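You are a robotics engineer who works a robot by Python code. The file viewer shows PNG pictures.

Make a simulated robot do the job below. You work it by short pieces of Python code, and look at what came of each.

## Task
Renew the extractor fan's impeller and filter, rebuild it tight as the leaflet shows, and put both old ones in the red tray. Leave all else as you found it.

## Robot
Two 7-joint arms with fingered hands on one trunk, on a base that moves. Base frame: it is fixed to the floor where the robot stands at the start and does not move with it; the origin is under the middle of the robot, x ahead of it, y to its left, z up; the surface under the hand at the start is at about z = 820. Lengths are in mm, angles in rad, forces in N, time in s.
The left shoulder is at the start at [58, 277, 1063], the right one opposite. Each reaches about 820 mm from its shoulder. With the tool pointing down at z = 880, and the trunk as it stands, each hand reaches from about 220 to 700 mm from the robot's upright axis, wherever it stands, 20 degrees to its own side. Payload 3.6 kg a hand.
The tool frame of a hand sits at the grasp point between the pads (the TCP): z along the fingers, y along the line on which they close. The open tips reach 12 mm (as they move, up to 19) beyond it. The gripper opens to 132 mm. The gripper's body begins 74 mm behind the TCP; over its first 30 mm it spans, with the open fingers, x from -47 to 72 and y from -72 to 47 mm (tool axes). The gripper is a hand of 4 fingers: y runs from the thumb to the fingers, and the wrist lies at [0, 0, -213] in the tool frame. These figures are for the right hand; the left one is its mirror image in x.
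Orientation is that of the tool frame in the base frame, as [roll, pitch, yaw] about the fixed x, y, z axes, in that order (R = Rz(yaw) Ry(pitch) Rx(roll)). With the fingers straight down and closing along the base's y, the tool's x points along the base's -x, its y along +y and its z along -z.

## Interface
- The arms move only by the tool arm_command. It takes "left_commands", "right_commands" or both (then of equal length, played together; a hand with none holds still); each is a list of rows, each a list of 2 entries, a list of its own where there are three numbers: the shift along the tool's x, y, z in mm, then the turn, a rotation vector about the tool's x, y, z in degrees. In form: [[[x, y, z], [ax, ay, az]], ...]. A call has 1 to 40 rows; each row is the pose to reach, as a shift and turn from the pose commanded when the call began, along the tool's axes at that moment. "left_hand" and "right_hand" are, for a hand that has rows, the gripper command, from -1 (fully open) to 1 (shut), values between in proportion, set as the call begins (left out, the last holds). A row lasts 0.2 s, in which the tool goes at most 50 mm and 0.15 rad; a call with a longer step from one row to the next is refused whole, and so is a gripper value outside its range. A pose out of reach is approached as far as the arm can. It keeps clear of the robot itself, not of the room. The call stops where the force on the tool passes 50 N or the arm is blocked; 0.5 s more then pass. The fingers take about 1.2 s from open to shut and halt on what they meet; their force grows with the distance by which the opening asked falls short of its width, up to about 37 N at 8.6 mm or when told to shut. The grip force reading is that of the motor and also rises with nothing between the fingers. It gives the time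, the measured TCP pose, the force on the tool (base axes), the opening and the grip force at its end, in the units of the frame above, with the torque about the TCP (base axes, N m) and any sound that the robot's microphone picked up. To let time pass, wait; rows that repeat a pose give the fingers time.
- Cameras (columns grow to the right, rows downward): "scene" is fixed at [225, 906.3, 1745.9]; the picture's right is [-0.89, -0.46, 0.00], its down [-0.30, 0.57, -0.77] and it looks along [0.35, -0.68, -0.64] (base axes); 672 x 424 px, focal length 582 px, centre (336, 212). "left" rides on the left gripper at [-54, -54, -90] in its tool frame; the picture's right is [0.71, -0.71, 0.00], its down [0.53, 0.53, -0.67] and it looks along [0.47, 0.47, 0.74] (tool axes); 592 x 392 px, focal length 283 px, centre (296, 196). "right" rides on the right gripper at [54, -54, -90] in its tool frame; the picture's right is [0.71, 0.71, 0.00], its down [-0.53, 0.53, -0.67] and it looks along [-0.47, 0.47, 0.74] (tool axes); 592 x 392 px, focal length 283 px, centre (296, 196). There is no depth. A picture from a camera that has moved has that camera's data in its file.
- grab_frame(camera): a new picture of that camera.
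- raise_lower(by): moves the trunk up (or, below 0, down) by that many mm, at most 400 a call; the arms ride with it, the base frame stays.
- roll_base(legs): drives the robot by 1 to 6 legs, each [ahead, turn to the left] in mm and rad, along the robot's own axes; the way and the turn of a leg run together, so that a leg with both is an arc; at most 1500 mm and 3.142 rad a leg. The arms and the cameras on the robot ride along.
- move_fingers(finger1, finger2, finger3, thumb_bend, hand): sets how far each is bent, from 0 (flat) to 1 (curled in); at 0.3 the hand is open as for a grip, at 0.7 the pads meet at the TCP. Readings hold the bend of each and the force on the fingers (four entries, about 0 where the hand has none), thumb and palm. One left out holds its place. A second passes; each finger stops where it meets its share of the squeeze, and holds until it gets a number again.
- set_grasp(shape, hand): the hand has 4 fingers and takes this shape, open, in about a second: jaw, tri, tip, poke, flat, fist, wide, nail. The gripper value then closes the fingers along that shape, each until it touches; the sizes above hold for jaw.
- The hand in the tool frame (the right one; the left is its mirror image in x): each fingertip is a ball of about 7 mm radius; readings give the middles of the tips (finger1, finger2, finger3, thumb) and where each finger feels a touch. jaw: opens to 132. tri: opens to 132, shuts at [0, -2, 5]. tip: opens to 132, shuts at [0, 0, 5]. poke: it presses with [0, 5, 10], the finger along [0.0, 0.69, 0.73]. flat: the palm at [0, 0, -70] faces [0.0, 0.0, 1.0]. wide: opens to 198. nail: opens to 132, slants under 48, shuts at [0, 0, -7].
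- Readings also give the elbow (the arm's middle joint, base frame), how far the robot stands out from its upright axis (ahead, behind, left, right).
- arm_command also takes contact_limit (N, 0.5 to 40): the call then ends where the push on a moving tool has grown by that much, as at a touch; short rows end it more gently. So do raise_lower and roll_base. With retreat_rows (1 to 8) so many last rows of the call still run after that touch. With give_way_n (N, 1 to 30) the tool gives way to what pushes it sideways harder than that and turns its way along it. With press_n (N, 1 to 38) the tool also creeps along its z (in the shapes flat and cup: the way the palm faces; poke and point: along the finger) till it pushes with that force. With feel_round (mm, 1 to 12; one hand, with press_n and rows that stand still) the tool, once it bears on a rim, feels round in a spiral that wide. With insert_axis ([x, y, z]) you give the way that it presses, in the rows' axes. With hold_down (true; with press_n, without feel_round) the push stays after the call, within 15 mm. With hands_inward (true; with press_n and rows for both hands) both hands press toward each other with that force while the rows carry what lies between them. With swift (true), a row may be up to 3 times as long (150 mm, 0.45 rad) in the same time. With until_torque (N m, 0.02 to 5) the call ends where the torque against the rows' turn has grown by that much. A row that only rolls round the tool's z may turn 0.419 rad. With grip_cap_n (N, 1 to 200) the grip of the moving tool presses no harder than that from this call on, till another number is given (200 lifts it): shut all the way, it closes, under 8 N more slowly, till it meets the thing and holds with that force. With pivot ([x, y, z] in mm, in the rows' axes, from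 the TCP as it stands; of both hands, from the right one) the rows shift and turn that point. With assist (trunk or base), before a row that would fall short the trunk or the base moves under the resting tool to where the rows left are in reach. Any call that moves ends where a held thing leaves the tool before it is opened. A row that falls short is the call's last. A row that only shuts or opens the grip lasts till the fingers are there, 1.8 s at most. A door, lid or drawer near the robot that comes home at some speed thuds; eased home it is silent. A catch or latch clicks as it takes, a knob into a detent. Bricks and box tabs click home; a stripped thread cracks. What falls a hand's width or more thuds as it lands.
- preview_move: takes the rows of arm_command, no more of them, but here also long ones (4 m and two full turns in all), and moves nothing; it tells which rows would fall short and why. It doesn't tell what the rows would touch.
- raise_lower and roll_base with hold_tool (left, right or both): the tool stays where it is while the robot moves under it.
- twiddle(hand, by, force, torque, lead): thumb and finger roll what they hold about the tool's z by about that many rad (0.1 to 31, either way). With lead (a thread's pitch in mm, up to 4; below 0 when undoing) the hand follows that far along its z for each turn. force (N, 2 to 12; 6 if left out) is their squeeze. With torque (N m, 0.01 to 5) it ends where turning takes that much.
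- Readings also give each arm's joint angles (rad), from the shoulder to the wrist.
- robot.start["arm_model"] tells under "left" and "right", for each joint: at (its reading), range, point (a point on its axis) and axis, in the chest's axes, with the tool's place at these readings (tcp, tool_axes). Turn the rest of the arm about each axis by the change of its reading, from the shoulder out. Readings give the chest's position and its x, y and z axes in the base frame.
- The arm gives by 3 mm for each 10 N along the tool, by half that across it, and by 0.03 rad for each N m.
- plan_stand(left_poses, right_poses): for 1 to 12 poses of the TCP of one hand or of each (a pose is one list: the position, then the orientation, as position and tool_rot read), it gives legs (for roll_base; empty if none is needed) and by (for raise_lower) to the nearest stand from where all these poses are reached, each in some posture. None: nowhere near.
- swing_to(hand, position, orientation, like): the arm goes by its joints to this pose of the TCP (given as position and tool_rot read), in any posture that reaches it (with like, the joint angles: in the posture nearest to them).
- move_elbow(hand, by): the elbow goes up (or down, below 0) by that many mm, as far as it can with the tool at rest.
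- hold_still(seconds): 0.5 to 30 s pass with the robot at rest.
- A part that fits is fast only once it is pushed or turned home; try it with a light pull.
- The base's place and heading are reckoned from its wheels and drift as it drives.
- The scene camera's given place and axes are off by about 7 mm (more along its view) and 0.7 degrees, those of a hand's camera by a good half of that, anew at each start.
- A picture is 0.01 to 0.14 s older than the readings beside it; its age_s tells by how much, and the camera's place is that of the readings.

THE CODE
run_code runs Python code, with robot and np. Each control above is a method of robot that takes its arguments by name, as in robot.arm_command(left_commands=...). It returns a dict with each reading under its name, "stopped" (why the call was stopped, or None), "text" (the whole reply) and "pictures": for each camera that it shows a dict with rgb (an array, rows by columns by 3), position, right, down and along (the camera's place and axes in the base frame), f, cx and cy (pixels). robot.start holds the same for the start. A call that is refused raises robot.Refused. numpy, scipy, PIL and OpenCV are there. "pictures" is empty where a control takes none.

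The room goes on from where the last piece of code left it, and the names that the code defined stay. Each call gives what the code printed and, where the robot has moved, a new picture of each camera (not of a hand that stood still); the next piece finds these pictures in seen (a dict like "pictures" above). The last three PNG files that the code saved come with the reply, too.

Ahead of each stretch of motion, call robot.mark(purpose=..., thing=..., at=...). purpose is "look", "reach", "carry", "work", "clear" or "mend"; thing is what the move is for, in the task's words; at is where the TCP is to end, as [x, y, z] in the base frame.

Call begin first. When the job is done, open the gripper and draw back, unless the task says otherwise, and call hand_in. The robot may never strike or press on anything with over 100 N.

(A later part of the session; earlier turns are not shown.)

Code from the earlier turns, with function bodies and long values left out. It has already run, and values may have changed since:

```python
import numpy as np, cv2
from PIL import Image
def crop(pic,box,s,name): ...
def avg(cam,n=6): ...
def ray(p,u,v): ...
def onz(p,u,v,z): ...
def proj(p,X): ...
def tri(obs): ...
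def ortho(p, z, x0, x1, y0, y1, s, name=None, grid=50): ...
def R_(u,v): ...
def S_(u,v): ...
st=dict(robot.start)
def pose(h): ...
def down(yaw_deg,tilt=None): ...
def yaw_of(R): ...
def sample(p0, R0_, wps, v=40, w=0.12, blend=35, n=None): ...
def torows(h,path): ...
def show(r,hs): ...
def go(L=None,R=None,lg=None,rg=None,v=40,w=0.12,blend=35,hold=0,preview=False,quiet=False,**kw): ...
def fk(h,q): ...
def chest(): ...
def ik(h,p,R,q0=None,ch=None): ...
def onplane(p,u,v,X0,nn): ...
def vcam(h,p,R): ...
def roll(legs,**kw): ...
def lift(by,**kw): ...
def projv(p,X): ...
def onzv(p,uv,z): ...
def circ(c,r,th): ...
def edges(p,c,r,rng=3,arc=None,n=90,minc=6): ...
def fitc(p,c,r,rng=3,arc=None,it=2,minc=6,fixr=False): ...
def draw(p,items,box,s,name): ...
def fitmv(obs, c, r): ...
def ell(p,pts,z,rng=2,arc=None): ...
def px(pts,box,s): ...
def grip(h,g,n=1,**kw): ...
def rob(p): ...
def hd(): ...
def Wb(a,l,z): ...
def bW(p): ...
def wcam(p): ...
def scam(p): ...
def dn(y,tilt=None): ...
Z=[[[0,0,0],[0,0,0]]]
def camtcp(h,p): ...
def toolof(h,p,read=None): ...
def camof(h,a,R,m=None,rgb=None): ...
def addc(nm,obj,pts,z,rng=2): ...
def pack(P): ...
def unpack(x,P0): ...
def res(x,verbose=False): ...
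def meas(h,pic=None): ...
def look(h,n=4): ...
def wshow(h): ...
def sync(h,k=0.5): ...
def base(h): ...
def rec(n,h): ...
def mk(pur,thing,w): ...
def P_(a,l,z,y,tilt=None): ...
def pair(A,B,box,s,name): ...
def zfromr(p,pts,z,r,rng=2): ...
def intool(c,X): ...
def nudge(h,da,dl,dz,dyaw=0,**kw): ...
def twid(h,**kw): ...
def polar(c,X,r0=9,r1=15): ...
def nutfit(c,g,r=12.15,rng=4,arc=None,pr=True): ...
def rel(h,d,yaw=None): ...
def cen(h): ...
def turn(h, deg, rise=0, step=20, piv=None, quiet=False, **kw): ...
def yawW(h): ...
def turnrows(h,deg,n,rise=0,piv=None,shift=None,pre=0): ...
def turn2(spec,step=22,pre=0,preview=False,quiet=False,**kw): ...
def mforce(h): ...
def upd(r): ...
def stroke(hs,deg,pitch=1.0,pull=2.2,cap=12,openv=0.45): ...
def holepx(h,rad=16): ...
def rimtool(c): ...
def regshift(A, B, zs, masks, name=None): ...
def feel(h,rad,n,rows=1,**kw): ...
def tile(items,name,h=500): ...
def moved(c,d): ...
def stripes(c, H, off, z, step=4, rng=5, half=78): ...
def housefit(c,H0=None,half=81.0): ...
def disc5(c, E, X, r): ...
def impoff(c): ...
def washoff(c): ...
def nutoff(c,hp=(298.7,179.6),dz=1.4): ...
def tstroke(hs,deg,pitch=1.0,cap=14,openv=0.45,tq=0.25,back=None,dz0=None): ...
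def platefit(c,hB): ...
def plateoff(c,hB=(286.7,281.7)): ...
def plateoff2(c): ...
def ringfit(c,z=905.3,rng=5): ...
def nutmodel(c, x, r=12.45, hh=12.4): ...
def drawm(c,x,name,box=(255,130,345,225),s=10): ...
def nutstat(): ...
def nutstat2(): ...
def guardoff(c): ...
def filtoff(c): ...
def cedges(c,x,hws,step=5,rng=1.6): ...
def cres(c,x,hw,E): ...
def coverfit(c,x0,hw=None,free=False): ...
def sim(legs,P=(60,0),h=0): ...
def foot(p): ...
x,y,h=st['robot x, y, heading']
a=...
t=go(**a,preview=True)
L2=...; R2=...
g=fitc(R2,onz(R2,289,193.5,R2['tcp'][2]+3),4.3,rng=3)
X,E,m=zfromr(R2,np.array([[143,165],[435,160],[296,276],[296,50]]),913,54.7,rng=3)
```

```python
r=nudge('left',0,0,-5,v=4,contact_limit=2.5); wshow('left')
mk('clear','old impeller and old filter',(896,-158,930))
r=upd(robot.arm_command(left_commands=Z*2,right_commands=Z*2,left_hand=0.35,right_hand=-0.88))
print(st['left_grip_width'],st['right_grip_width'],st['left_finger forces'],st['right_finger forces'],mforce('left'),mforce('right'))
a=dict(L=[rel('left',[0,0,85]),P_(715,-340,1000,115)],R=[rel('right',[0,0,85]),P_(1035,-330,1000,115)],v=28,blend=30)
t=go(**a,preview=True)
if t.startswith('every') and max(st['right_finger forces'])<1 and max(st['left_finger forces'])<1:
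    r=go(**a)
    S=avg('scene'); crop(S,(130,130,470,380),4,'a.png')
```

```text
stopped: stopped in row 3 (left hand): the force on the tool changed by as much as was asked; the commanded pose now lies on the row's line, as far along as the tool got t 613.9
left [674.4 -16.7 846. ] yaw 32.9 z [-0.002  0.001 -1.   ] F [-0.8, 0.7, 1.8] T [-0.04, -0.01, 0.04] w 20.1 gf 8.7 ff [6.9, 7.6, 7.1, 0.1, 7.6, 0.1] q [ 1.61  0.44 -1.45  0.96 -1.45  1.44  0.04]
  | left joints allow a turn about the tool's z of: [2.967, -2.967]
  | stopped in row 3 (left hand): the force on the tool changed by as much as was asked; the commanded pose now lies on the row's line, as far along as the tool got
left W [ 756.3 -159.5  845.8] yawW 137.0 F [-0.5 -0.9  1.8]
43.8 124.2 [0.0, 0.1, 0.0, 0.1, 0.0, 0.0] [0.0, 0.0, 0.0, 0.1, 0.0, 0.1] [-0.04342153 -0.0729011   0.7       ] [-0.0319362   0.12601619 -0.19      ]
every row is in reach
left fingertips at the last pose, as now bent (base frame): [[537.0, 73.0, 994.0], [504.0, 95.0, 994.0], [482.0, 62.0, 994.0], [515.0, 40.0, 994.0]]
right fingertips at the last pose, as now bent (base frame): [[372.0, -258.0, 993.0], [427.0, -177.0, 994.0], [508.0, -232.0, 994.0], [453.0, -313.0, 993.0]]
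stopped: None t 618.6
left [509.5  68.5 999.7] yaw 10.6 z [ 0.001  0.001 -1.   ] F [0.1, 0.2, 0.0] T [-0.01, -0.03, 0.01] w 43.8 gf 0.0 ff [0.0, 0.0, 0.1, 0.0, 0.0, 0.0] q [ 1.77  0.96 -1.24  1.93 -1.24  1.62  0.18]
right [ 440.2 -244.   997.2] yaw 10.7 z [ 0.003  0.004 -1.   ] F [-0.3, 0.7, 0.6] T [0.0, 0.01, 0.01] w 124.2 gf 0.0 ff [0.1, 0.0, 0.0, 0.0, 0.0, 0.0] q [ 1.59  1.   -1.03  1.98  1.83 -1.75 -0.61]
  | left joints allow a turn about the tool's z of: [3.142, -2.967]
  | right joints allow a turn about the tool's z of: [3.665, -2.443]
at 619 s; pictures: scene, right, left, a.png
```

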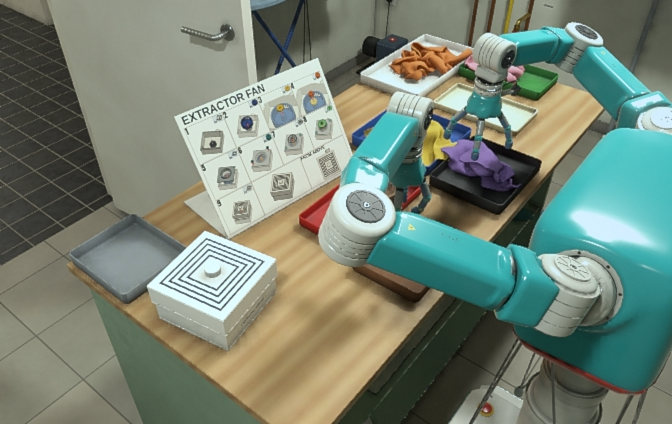

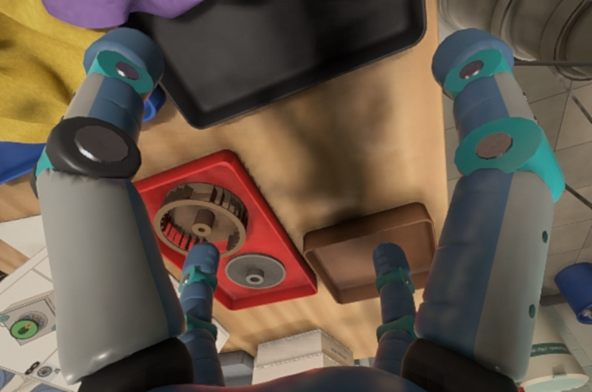

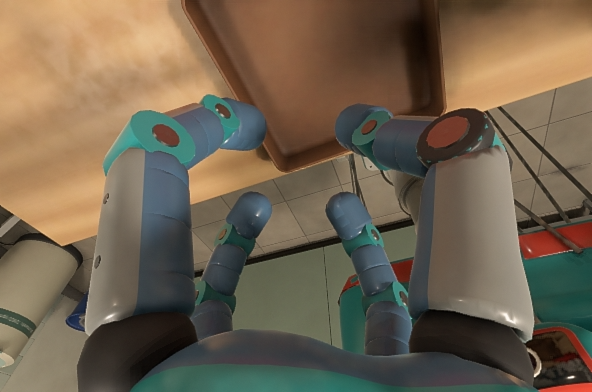

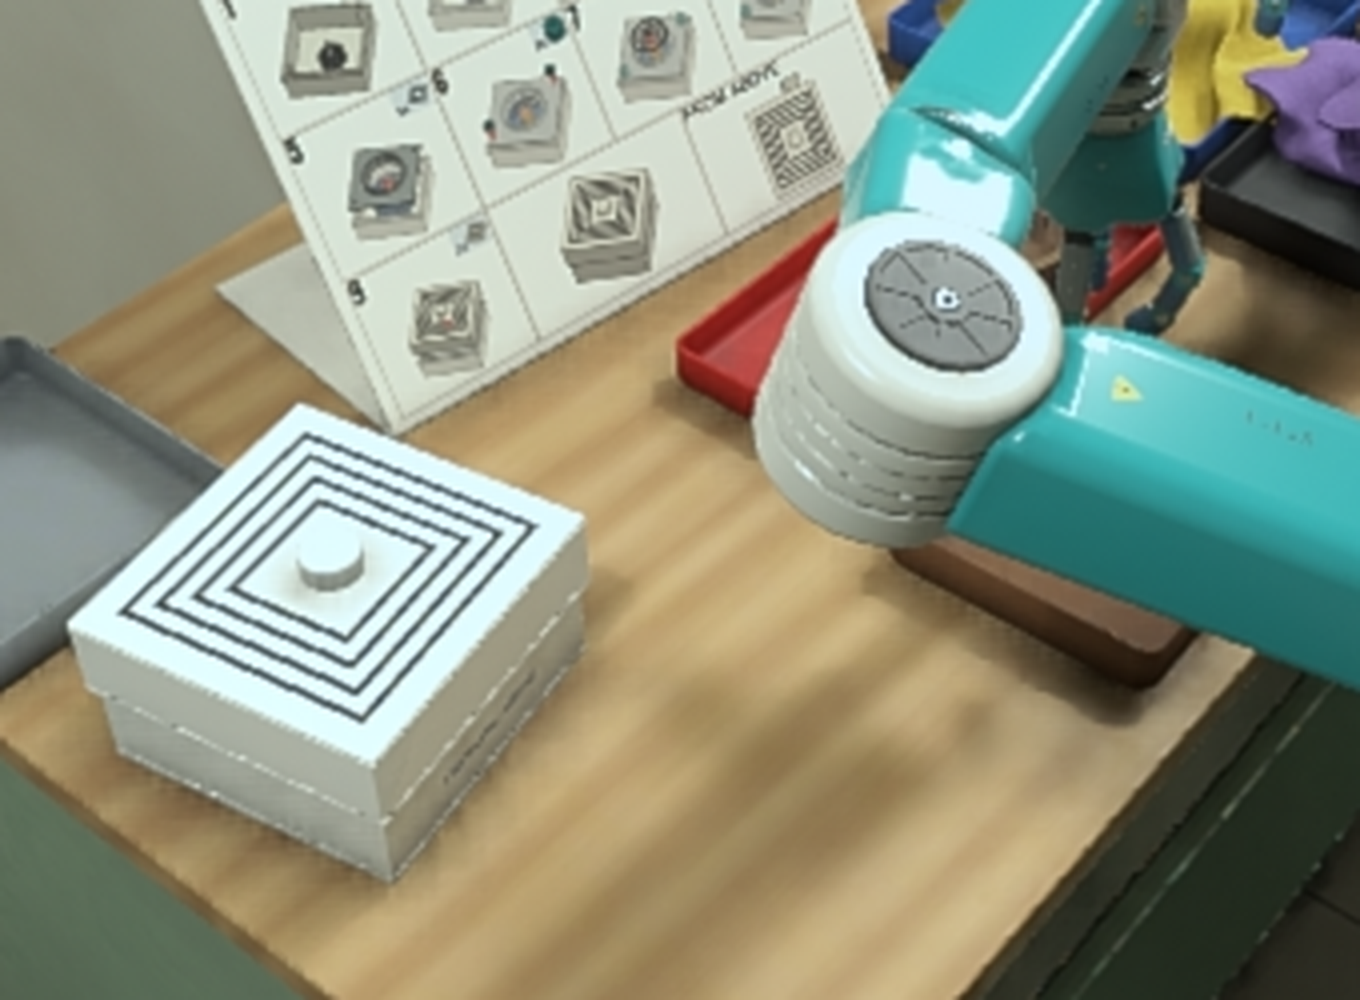

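```python
s0=robot.start['pictures']['scene']['rgb']
Image.fromarray(np.vstack([s0,S['rgb']])).resize((1344,1696),Image.LANCZOS).save('a.png')
R9=look('right'); crop(R9,(110,130,350,330),5,'b.png')
```

```text
at 619 s; pictures: a.png, b.png
```

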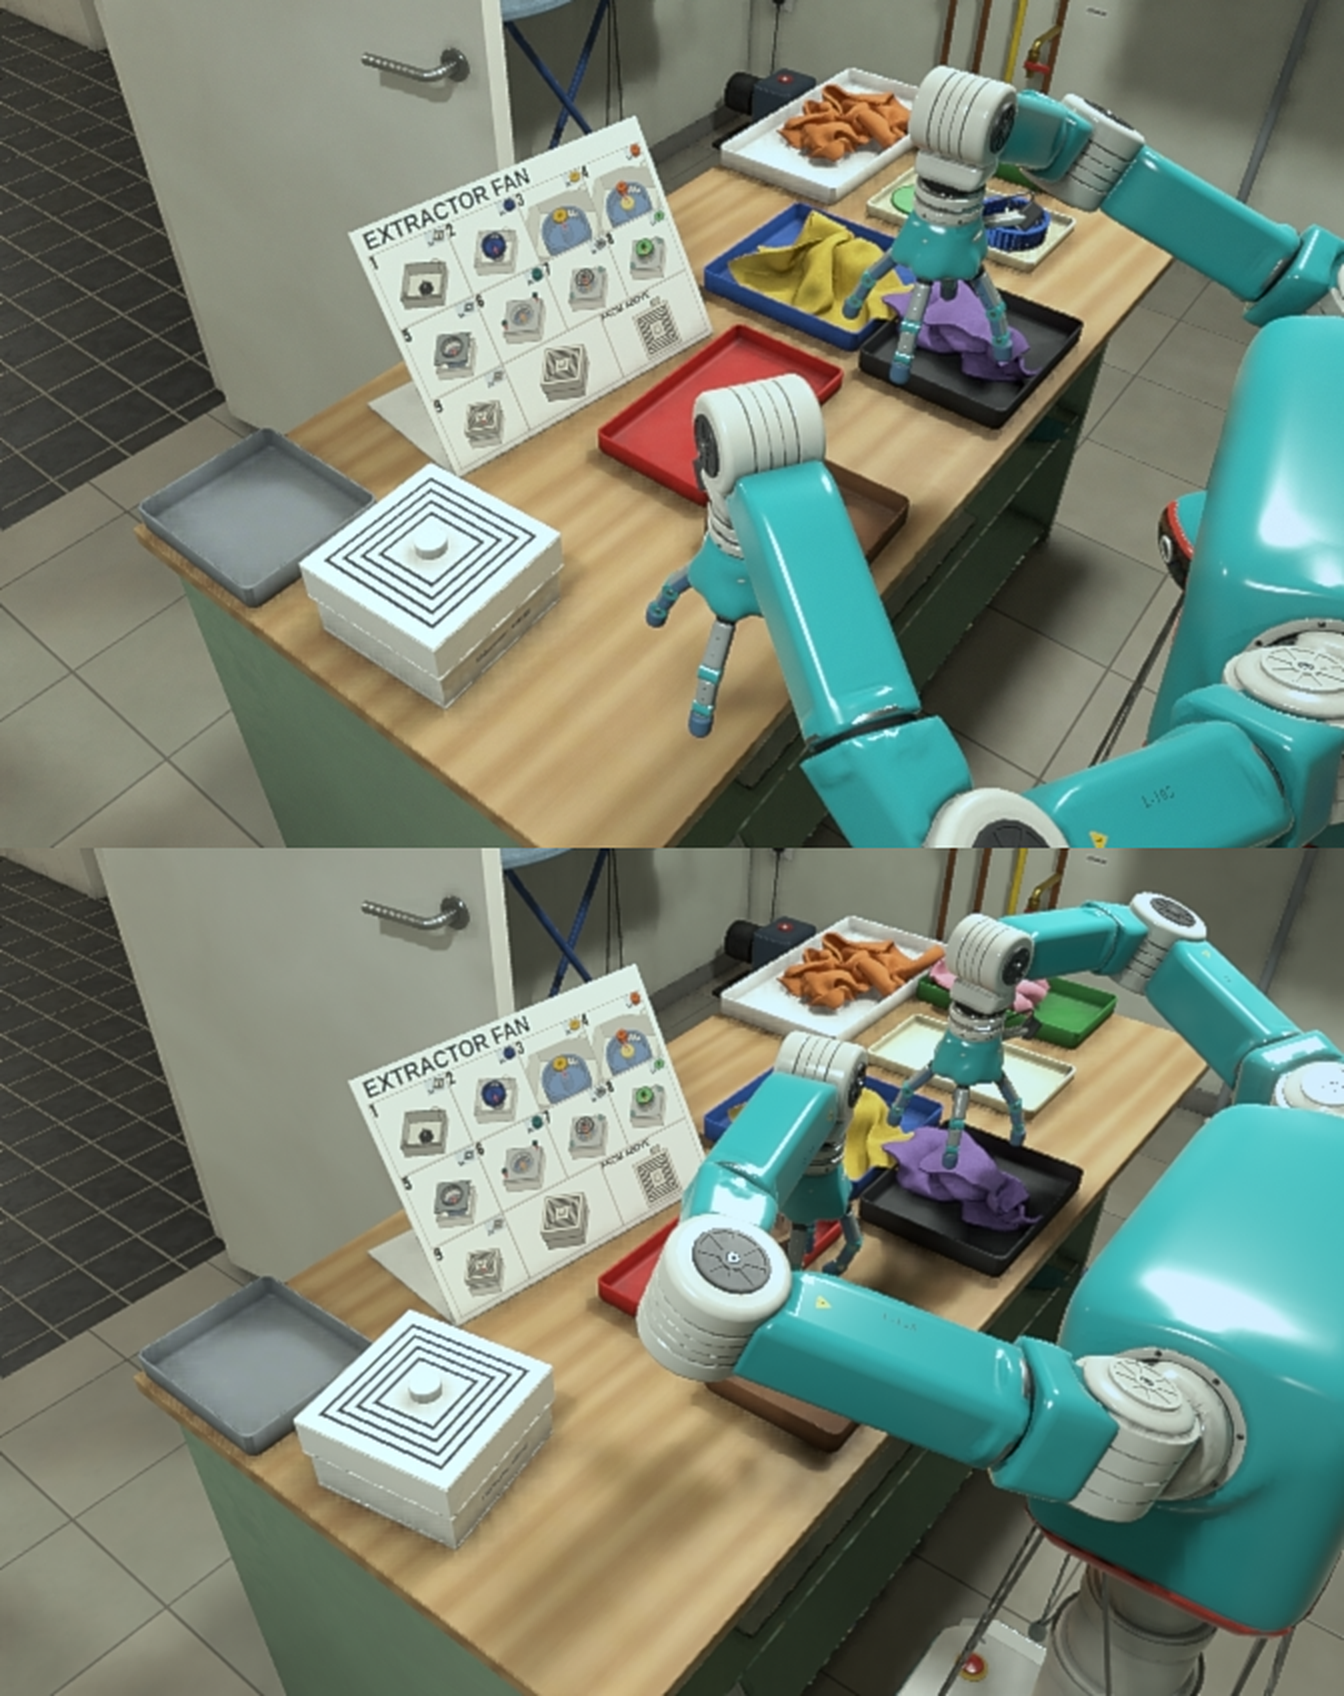

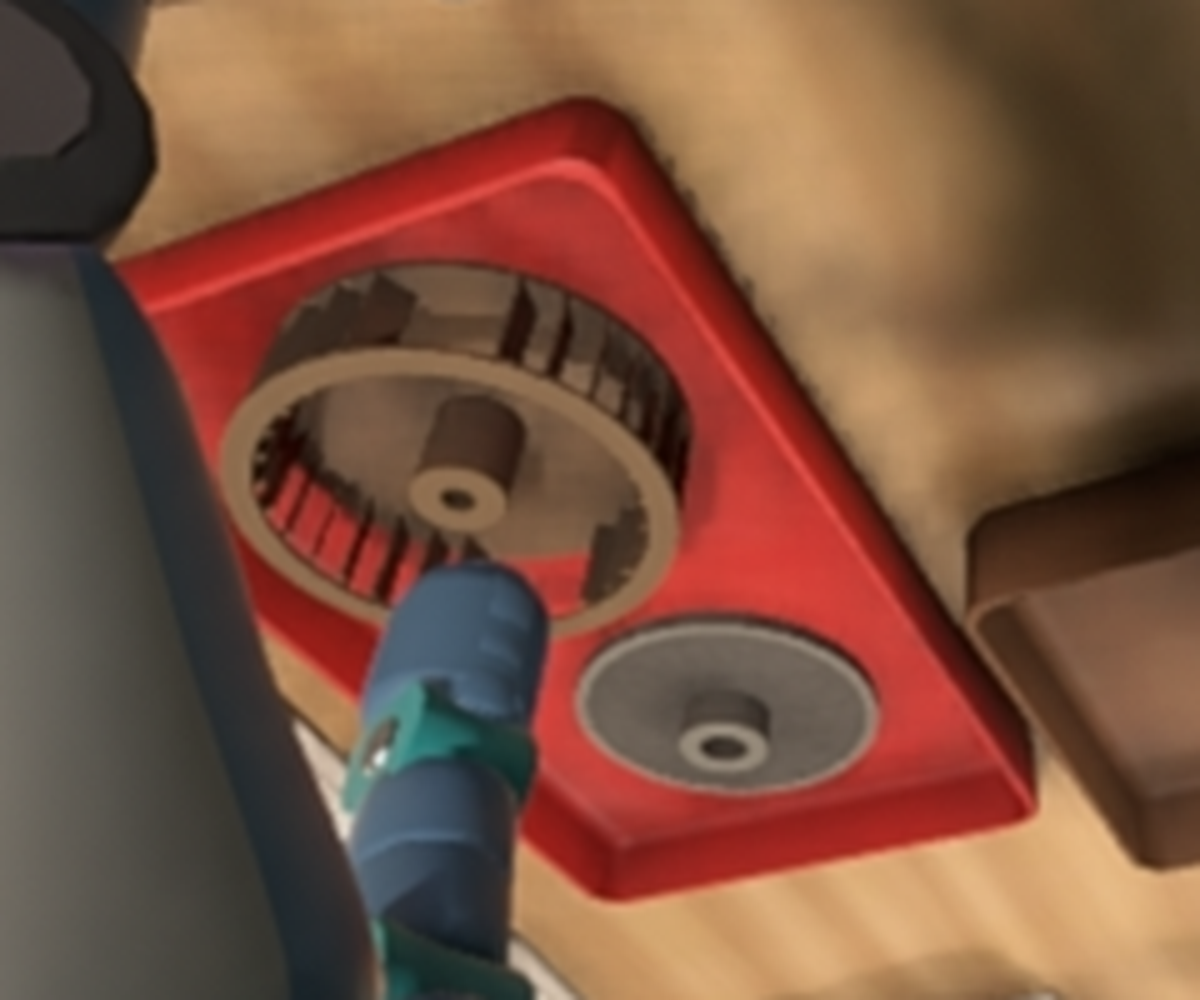

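Request:
hand_in()

```text
Handed in.
```

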